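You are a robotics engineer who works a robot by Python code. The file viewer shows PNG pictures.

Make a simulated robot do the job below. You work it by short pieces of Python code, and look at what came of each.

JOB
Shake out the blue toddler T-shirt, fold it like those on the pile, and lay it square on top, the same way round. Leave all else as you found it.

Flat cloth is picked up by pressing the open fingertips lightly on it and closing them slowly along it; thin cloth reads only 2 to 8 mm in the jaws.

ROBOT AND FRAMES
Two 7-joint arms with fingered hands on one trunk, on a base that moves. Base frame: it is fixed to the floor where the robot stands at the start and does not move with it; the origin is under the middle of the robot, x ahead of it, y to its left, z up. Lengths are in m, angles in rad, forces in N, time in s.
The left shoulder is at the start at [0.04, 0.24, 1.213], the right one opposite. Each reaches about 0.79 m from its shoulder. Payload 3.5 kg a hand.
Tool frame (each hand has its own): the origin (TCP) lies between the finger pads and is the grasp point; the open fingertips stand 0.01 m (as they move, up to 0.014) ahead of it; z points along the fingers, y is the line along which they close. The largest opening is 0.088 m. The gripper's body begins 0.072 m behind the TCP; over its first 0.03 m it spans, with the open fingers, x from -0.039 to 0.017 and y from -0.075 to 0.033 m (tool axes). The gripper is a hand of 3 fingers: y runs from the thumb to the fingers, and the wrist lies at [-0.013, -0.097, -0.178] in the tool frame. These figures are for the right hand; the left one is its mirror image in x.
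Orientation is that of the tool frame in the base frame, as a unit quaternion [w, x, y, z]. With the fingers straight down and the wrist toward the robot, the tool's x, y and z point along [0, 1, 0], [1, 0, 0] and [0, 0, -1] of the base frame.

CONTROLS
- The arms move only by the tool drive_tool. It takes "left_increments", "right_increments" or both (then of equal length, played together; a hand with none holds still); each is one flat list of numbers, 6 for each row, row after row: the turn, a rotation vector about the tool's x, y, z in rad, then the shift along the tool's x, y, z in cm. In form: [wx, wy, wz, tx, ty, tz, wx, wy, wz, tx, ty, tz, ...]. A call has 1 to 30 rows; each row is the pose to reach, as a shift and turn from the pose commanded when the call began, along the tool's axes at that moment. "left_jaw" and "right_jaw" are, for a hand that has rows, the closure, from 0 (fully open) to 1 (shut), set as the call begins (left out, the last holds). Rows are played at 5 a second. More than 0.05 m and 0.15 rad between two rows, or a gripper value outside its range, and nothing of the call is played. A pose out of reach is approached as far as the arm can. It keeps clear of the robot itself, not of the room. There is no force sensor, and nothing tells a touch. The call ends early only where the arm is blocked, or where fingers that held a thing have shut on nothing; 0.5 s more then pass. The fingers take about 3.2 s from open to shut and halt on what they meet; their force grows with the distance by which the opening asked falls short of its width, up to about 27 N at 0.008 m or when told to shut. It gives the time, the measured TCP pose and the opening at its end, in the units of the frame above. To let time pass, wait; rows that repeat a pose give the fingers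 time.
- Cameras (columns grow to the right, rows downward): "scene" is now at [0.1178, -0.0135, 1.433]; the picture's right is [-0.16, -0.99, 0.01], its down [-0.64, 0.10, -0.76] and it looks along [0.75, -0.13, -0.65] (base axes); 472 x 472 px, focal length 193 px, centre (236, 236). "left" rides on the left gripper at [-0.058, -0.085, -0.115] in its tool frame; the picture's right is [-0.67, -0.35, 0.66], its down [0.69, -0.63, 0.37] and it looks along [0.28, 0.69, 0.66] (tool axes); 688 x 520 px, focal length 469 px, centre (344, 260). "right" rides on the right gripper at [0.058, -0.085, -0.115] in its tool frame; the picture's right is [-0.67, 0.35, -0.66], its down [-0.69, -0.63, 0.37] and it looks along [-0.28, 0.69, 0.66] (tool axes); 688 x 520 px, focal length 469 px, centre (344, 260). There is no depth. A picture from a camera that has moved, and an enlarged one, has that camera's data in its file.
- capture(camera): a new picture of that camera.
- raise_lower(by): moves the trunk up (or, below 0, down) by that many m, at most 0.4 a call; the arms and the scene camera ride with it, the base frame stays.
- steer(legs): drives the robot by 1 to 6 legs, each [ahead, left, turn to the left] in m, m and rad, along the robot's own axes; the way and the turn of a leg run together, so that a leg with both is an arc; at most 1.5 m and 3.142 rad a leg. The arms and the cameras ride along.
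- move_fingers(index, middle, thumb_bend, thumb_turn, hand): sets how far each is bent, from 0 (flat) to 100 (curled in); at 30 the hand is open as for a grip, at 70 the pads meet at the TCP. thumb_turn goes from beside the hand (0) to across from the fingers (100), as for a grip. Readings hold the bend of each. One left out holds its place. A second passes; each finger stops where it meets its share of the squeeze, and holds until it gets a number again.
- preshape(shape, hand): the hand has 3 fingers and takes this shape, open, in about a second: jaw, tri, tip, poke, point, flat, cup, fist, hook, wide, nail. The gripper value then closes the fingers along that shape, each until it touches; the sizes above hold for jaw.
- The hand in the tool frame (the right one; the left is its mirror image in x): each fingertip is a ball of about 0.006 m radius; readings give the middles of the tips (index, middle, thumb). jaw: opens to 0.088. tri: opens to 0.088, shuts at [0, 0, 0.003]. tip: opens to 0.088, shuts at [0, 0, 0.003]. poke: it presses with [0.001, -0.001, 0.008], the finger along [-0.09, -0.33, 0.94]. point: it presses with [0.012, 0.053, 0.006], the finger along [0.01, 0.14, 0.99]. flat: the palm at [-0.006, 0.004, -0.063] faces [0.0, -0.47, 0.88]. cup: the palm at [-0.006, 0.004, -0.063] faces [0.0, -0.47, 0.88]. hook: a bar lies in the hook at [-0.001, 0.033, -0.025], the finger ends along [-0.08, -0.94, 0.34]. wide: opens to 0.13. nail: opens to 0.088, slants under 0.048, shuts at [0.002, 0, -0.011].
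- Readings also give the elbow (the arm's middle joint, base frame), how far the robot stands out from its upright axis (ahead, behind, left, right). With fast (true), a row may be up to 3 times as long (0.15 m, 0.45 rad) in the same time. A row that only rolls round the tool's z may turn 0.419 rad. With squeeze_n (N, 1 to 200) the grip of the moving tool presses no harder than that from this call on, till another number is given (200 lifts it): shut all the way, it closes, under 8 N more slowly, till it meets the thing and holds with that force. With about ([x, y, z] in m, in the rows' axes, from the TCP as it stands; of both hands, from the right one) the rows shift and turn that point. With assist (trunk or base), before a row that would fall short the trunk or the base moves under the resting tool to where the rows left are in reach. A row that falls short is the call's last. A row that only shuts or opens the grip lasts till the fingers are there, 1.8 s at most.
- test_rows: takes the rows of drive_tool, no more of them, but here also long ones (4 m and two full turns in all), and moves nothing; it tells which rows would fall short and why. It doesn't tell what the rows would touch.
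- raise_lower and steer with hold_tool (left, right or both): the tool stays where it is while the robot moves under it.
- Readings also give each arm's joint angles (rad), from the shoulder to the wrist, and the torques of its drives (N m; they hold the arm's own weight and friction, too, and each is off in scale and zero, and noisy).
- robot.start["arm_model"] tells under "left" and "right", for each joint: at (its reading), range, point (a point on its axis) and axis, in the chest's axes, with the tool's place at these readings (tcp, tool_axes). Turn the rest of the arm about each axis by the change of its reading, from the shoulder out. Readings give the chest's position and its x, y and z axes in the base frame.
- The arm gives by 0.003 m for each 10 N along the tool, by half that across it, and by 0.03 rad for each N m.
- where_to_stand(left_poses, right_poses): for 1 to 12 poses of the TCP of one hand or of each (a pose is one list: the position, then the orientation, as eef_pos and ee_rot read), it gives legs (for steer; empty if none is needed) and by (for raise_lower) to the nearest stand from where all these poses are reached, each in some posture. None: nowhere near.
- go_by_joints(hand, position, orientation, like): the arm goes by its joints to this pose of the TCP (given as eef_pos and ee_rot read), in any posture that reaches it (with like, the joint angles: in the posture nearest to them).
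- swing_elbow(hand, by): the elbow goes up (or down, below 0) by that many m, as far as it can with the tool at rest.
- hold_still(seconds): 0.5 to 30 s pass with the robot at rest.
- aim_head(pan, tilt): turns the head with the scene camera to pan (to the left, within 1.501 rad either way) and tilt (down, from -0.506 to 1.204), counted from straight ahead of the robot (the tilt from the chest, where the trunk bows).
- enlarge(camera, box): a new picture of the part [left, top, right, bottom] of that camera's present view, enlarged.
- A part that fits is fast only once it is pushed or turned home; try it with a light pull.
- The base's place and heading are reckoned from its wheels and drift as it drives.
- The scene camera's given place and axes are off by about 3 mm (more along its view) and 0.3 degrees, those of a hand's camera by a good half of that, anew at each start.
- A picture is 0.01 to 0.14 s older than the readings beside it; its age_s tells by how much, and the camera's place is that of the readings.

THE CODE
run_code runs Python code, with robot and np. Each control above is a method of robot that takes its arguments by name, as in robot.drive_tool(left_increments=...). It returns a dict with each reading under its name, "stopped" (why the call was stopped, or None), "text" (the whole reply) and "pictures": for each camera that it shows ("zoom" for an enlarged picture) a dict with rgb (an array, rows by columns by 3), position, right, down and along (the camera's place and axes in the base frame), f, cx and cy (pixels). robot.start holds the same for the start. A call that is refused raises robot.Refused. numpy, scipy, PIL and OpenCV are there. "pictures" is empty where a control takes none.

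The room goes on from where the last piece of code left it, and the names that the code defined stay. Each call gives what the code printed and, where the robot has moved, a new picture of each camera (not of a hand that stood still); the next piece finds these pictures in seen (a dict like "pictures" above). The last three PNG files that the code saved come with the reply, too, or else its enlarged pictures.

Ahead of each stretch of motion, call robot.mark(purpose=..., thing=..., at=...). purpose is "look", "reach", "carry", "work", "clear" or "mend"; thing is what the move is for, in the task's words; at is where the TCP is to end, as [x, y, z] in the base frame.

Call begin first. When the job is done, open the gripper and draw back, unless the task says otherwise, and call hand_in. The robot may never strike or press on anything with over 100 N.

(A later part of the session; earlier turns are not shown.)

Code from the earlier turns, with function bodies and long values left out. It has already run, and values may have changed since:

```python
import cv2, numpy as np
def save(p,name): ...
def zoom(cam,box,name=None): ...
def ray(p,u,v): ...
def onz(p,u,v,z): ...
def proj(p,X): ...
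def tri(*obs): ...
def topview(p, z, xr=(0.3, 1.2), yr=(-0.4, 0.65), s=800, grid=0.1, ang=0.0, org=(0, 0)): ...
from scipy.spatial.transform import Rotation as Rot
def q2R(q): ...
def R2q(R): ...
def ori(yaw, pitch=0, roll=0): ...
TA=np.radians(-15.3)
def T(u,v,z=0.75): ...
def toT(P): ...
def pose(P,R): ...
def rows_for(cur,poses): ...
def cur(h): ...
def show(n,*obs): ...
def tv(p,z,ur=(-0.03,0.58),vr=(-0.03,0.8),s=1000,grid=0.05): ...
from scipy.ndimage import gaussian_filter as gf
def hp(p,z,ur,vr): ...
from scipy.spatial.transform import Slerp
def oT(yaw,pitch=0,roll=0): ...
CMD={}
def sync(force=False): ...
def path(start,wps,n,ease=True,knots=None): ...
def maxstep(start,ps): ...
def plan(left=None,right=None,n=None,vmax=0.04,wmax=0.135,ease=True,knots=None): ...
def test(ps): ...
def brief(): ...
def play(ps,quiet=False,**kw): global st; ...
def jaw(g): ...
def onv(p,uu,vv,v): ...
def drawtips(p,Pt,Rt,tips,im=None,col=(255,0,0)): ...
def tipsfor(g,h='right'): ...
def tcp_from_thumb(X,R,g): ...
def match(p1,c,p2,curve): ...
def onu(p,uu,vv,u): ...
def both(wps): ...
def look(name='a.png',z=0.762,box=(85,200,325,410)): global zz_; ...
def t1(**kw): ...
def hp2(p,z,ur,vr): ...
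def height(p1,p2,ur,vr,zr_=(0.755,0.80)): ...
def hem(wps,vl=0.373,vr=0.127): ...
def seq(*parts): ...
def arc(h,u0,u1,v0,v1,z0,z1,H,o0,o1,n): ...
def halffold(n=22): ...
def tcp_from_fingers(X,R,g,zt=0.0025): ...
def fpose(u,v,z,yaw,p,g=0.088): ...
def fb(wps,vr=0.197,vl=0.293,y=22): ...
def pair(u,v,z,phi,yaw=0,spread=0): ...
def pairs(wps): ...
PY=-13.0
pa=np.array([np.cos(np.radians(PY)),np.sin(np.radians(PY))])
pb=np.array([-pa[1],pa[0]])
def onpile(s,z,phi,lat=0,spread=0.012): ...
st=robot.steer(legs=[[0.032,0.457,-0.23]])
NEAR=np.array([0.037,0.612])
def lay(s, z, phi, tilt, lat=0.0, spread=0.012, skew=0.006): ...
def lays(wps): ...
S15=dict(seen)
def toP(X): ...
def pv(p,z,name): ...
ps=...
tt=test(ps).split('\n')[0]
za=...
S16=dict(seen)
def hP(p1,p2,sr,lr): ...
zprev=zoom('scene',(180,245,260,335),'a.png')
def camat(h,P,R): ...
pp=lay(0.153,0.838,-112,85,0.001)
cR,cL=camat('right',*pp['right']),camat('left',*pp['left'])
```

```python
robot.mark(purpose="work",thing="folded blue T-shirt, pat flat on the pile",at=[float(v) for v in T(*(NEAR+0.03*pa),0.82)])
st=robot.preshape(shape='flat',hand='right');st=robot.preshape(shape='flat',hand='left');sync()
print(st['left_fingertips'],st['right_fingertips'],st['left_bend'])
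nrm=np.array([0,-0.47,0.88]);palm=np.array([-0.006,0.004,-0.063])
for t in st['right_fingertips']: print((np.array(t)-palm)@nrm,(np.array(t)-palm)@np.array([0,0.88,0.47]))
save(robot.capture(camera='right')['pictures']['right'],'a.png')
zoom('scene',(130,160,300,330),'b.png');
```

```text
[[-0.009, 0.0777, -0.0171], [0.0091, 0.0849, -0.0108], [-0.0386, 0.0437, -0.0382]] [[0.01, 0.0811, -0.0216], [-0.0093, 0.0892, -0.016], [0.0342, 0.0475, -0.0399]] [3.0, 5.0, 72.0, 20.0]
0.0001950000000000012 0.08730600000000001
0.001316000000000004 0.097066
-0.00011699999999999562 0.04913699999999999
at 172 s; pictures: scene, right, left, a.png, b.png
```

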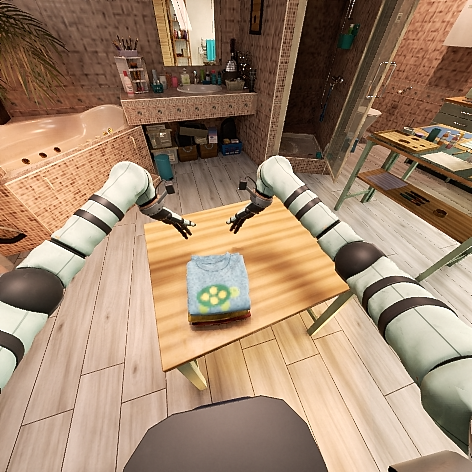

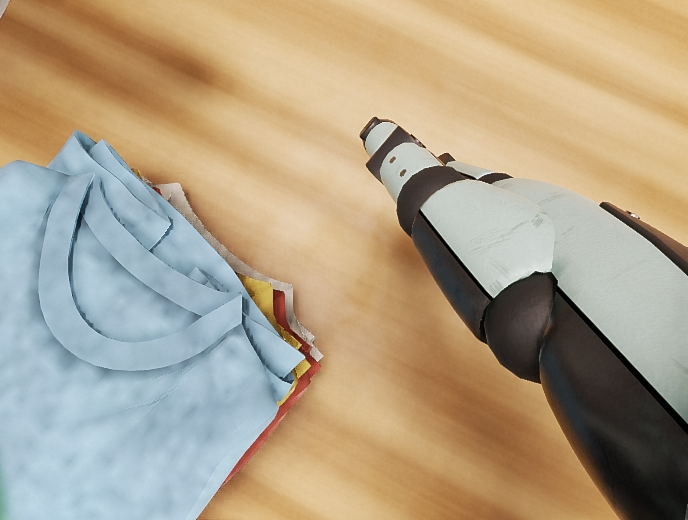

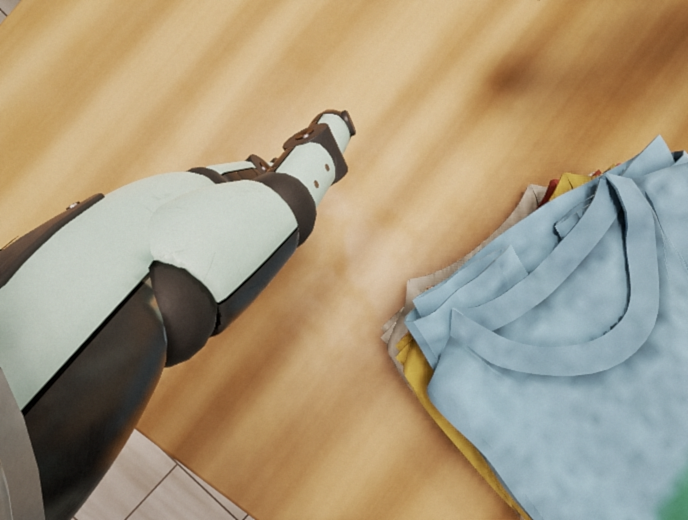

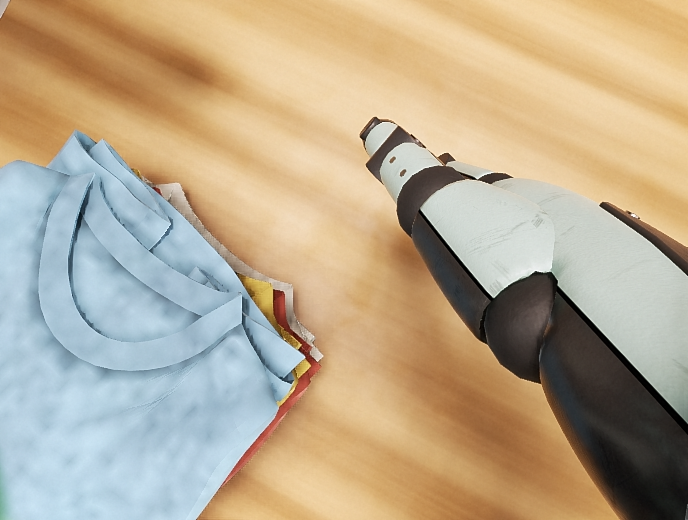

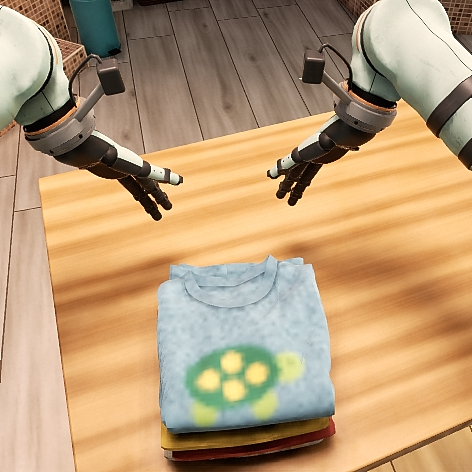

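```python
alongv=np.array([0,0.88,0.47])
Mt=np.array([0,0.004,-0.063])+0.05*alongv
def mp(s,lat,z,R): q=NEAR+s*pa+lat*pb;return (T(q[0],q[1],z)-R@Mt,R)
RF={'right':oT(PY+88,24),'left':oT(PY-88,24)}
def mid(h,t): return Slerp([0,1],Rot.from_matrix([CMD[h][1],RF[h]]))(t).as_matrix()
W={'right':[mp(0.19,-0.09,0.93,mid('right',0.35)),mp(0.05,-0.06,0.91,mid('right',0.9)),mp(0.035,-0.003,0.875,RF['right'])],
   'left':[mp(0.21,0.09,0.93,mid('left',0.35)),mp(0.125,0.06,0.91,mid('left',0.9)),mp(0.115,0.003,0.875,RF['left'])]}
ps=seq(dict(**W,knots=[0,0.33,0.8,1]),dict(right=[mp(0.035,-0.003,0.830,RF['right'])],left=[mp(0.115,0.003,0.831,RF['left'])],n=6))
for i in range(0,len(ps['left']),2):
    o=[]
    for h in ('left','right'):
        P,R=ps[h][i];o.append(toP(P+R@np.array(st[h+'_fingertips'][1])))
    tl=[ps['left'][i][0]+ps['left'][i][1]@np.array(t) for t in st['left_fingertips']];tr=[ps['right'][i][0]+ps['right'][i][1]@np.array(t) for t in st['right_fingertips']]
    print(i,o,round(min(np.linalg.norm(a-b) for a in tl for b in tr),3))
print(len(ps['left']),test(ps).split('\n')[:2])
```

```text
0 [array([0.2685, 0.0824, 0.8414]), array([ 0.2686, -0.0819,  0.8421])] 0.115
2 [array([0.2585, 0.0822, 0.857 ]), array([ 0.2568, -0.0792,  0.8582])] 0.121
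4 [array([0.2447, 0.0796, 0.874 ]), array([ 0.2395, -0.0744,  0.8761])] 0.126
6 [array([0.2296, 0.07  , 0.89  ]), array([ 0.2167, -0.0677,  0.893 ])] 0.121
8 [array([0.2132, 0.0528, 0.9017]), array([ 0.185 , -0.0586,  0.9057])] 0.105
10 [array([0.1921, 0.0377, 0.9045]), array([ 0.1429, -0.047 ,  0.9095])] 0.09
12 [array([0.1672, 0.0259, 0.901 ]), array([ 0.1003, -0.0327,  0.9068])] 0.078
14 [array([0.1401, 0.0174, 0.8949]), array([ 0.0664, -0.0157,  0.9012])] 0.067
16 [array([ 0.1296, -0.0029,  0.8819]), array([0.0534, 0.0078, 0.8883])] 0.042
18 [array([ 0.1268, -0.0312,  0.8689]), array([0.0474, 0.0335, 0.8754])] 0.035
20 [array([ 0.1257, -0.042 ,  0.8585]), array([0.0459, 0.0438, 0.8649])] 0.049
22 [array([ 0.1257, -0.042 ,  0.8418]), array([0.0459, 0.0438, 0.8478])] 0.049
24 [array([ 0.1257, -0.042 ,  0.8251]), array([0.0459, 0.0438, 0.8307])] 0.049
26 ['every row is in reach', 'left fingertips at the last pose, as now bent (base frame): [[0.662, 0.32, 0.823], [0.675, 0.305, 0.82], [0.653, 0.369, 0.828]]']
at 172 s; pictures: scene
```

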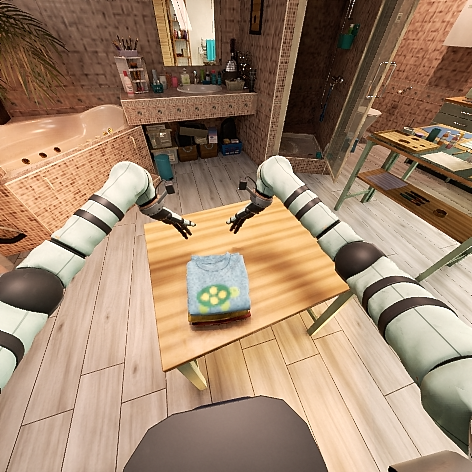

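```python
RF['left']=oT(PY-88,27)
W['left']=[mp(0.21,0.09,0.93,mid('left',0.35)),mp(0.128,0.06,0.912,mid('left',0.9)),mp(0.118,0.003,0.878,RF['left'])]
ps=seq(dict(**W,knots=[0,0.33,0.8,1]),dict(right=[mp(0.035,-0.003,0.829,RF['right'])],left=[mp(0.118,0.003,0.832,RF['left'])],n=6))
tt=test(ps).split('\n')[0];print(len(ps['left']),tt)
if tt.startswith('every'):
    play(ps)
    for h in ('left','right'):
        P,R=cur(h);print(h,[toP(P+R@np.array(t)) for t in st[h+'_fingertips']],'cmd-meas',CMD[h][0]-P,st[h+'_joint torques'])
    za=zoom('scene',(140,215,300,375),'b.png')
```

```text
26 every row is in reach
left T [0.1565 0.6123 0.7793] gap 0.0 elbow [-0.0337  0.9342  0.844 ] q [0.595, 0.225, -0.237, 1.522, 1.789, -1.566, -0.663]
right T [0.062  0.5743 0.7773] gap 0.0 elbow [-0.2419  0.3952  0.815 ] q [0.316, 0.209, -0.152, 1.892, 1.773, -1.777, -0.501]
t 177.9 stopped None
left [array([ 0.1082, -0.0359,  0.834 ]), array([ 0.1276, -0.0451,  0.8358]), array([0.084 , 0.0023, 0.8367])] cmd-meas [ 0.001   0.0002 -0.0043] [7.18, 3.03, -0.04, 0.99, -1.29, -0.96, -0.17]
right [array([0.0244, 0.0343, 0.8339]), array([0.045 , 0.0433, 0.8329]), array([-0.0003, -0.0041,  0.834 ])] cmd-meas [ 0.0013 -0.0003 -0.0039] [3.82, 3.1, 0.98, 1.76, -1.07, -1.2, -0.2]
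at 178 s; pictures: scene, right, left, b.png
```

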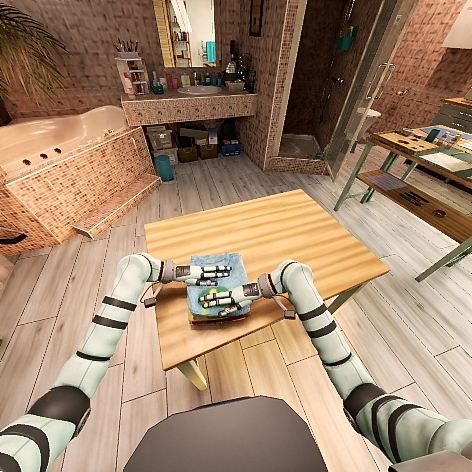

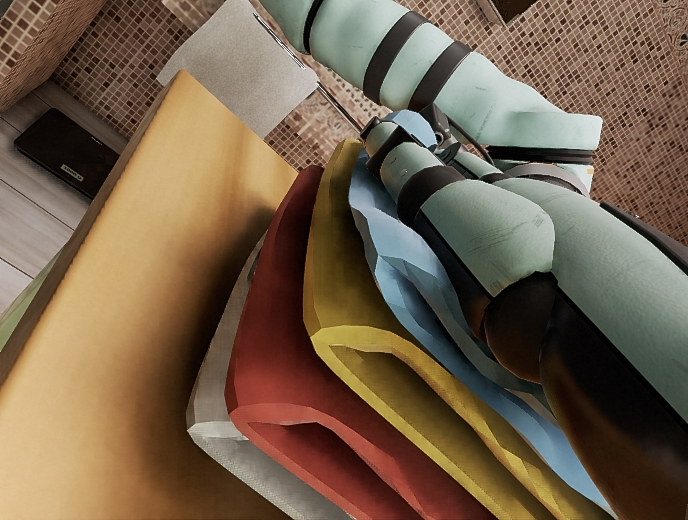

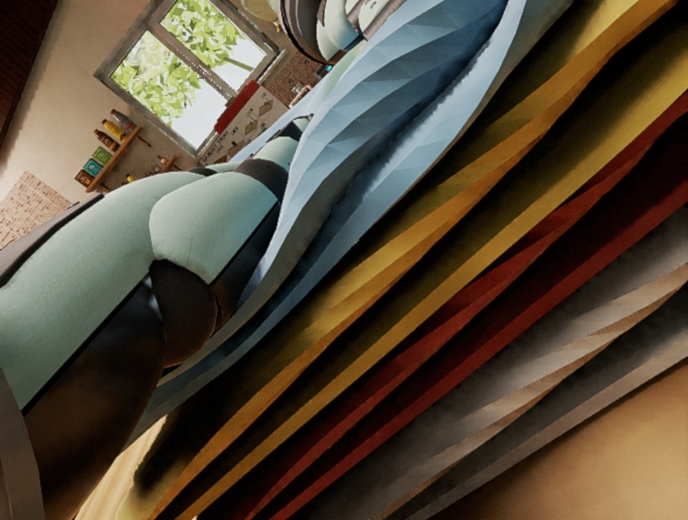

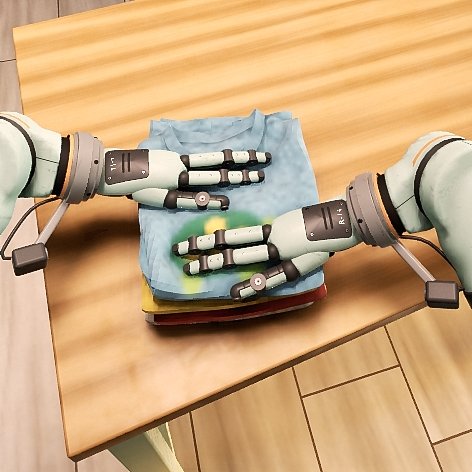

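```python
robot.mark(purpose="clear",thing="folded blue T-shirt on the pile",at=[float(v) for v in mp(0.04,-0.2,0.97,oT(PY+60,15))[0]])
W={'right':[mp(0.035,-0.005,0.875,RF['right']),mp(0.035,-0.09,0.93,oT(PY+78,20)),mp(0.04,-0.2,0.97,oT(PY+60,15))],
   'left':[mp(0.118,0.005,0.878,RF['left']),mp(0.09,0.09,0.93,oT(PY-78,22)),mp(0.04,0.2,0.97,oT(PY-60,15))]}
ps=plan(**W,vmax=0.03)
tt=test(ps).split('\n')[0];print(len(ps['left']),tt)
if tt.startswith('every'):
    play(ps)
    za=zoom('scene',(175,240,265,335),'b.png');pv(za,0.83,'a.png')
```

```text
15 every row is in reach
left T [0.1097 0.8319 0.9198] gap 0.0 elbow [-0.0915  1.1341  0.906 ] q [0.236, 0.831, 0.182, 2.363, 1.92, -1.627, 0.159]
right T [0.0056 0.3813 0.9203] gap 0.0 elbow [-0.3063  0.248   0.89  ] q [0.197, 0.75, 0.337, 2.311, 2.056, -1.805, 0.119]
t 182.0 stopped None
at 182 s; pictures: scene, right, left, b.png, a.png
```

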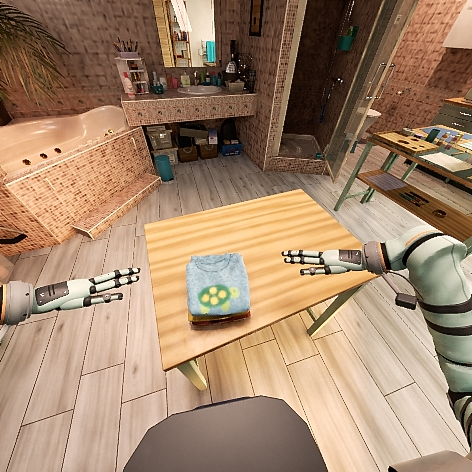

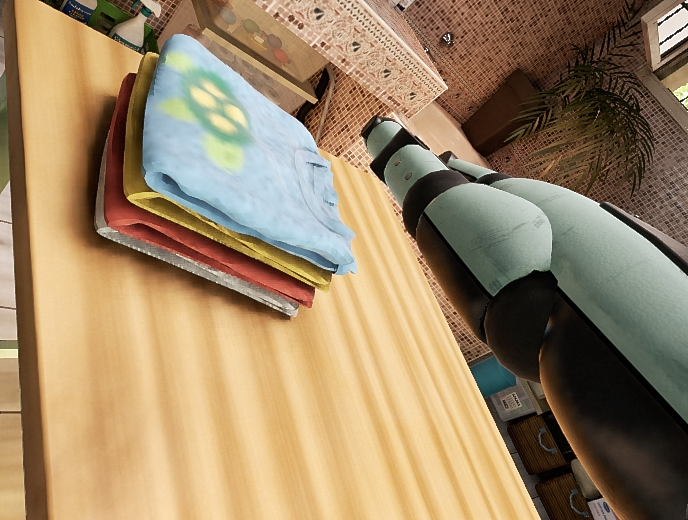

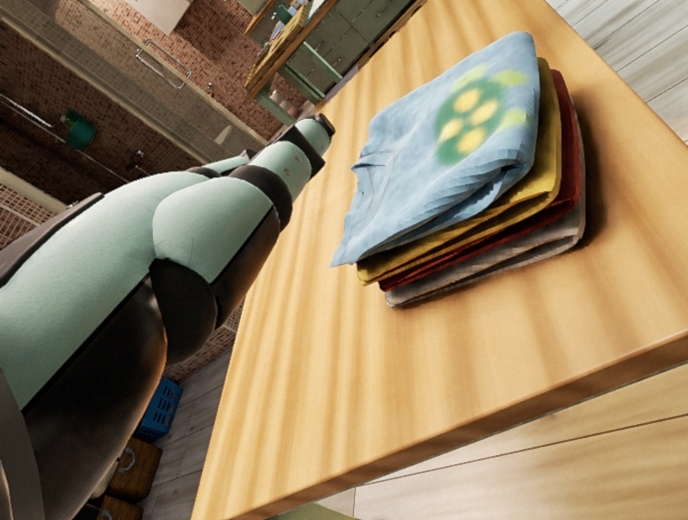

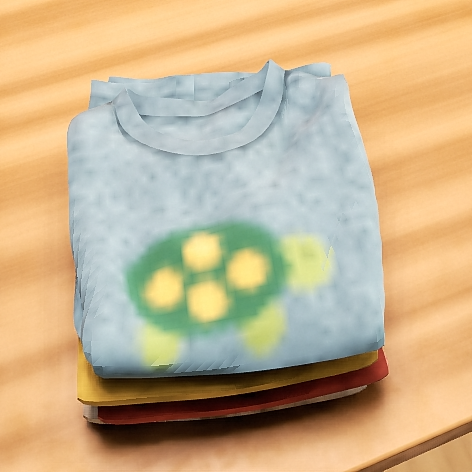

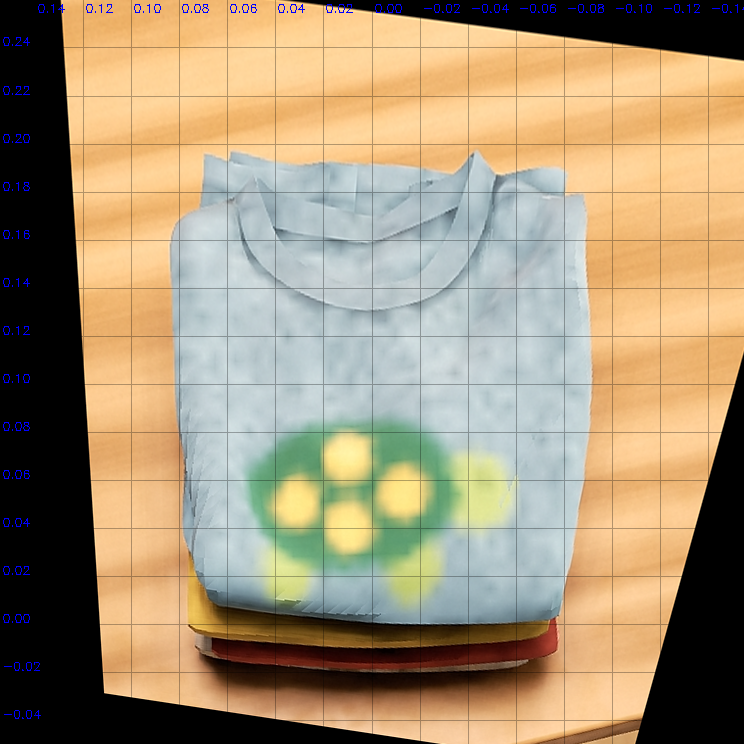

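```python
S17=dict(seen)
print('print height',hP(S17['right'],S17['left'],(0.02,0.085),(-0.04,0.05)))
st=robot.preshape(shape='jaw',hand='right');st=robot.preshape(shape='jaw',hand='left');brief()
zoom('right',[70,20,400,330],'a.png');zoom('left',[310,20,620,320],'b.png');zoom('scene',(130,180,400,400),'c.png');
```

```text
print height (np.float64(0.831), np.float64(0.33))
left T [0.1097 0.8317 0.9197] gap 0.0836 elbow [-0.0915  1.1341  0.906 ] q [0.237, 0.831, 0.18, 2.363, 1.922, -1.628, 0.159]
right T [0.0055 0.3809 0.9197] gap 0.0825 elbow [-0.3063  0.248   0.89  ] q [0.195, 0.75, 0.337, 2.309, 2.056, -1.805, 0.115]
t 183.8 stopped None
at 184 s; pictures: scene, right, left, a.png, b.png, c.png
```

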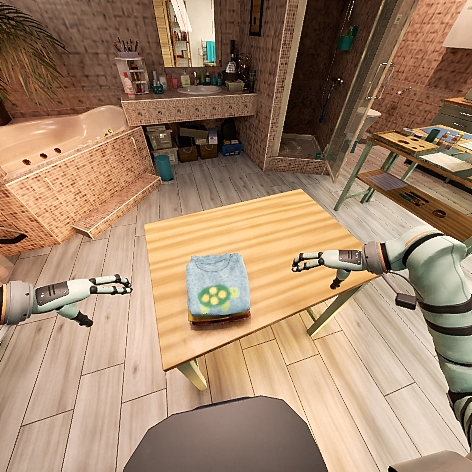

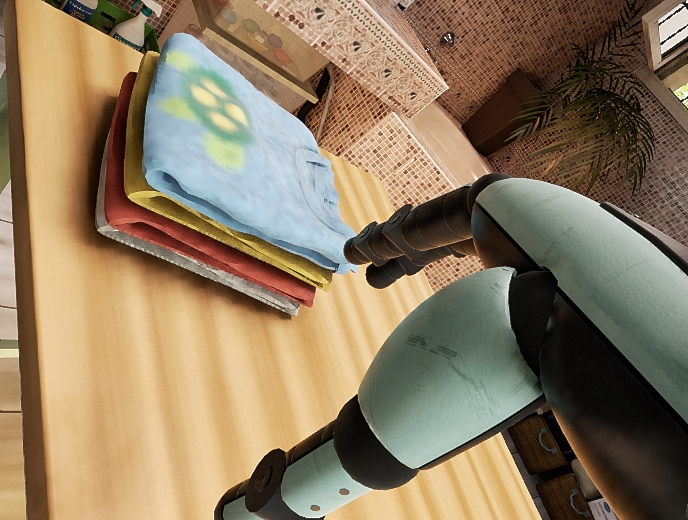

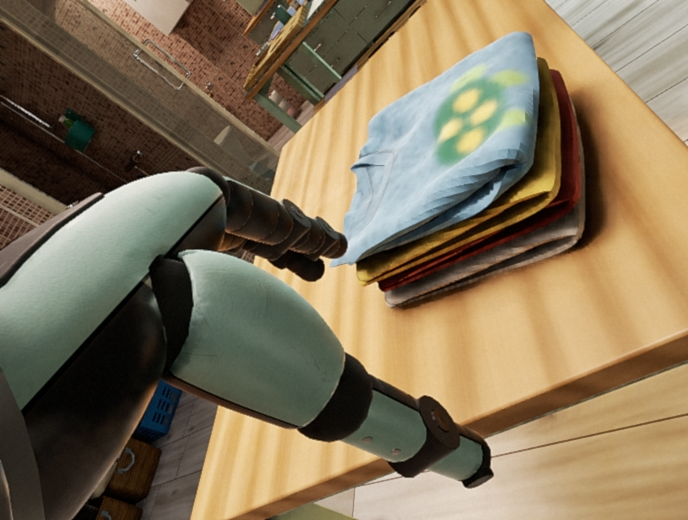

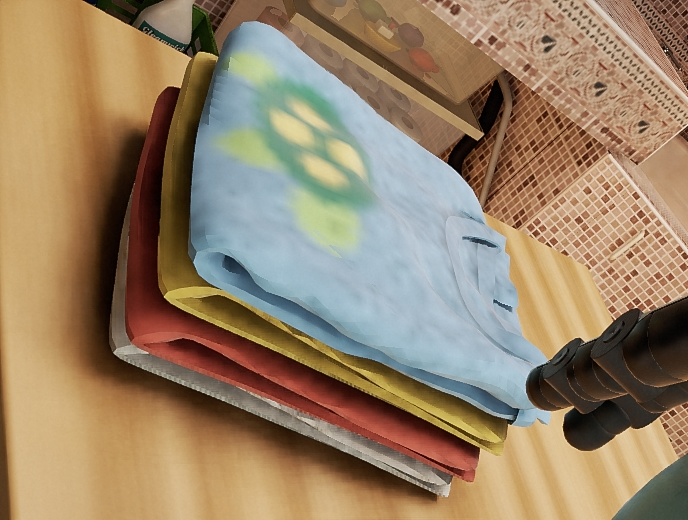

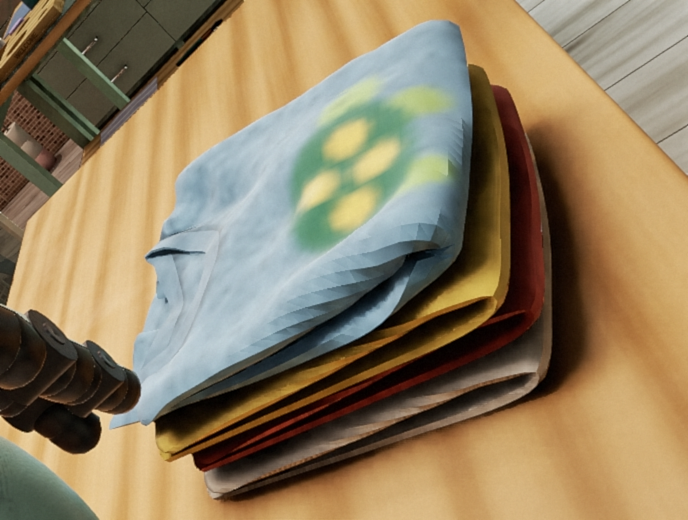

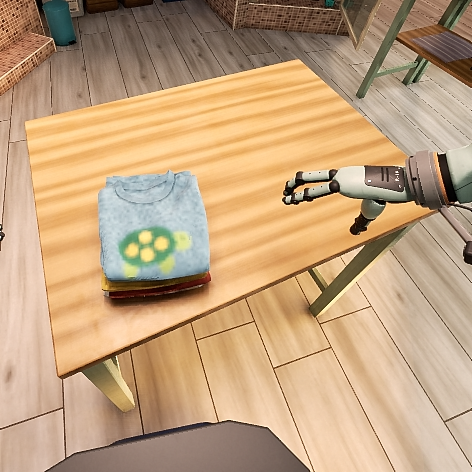

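Request:
hand_in()

```text
Handed in.
```

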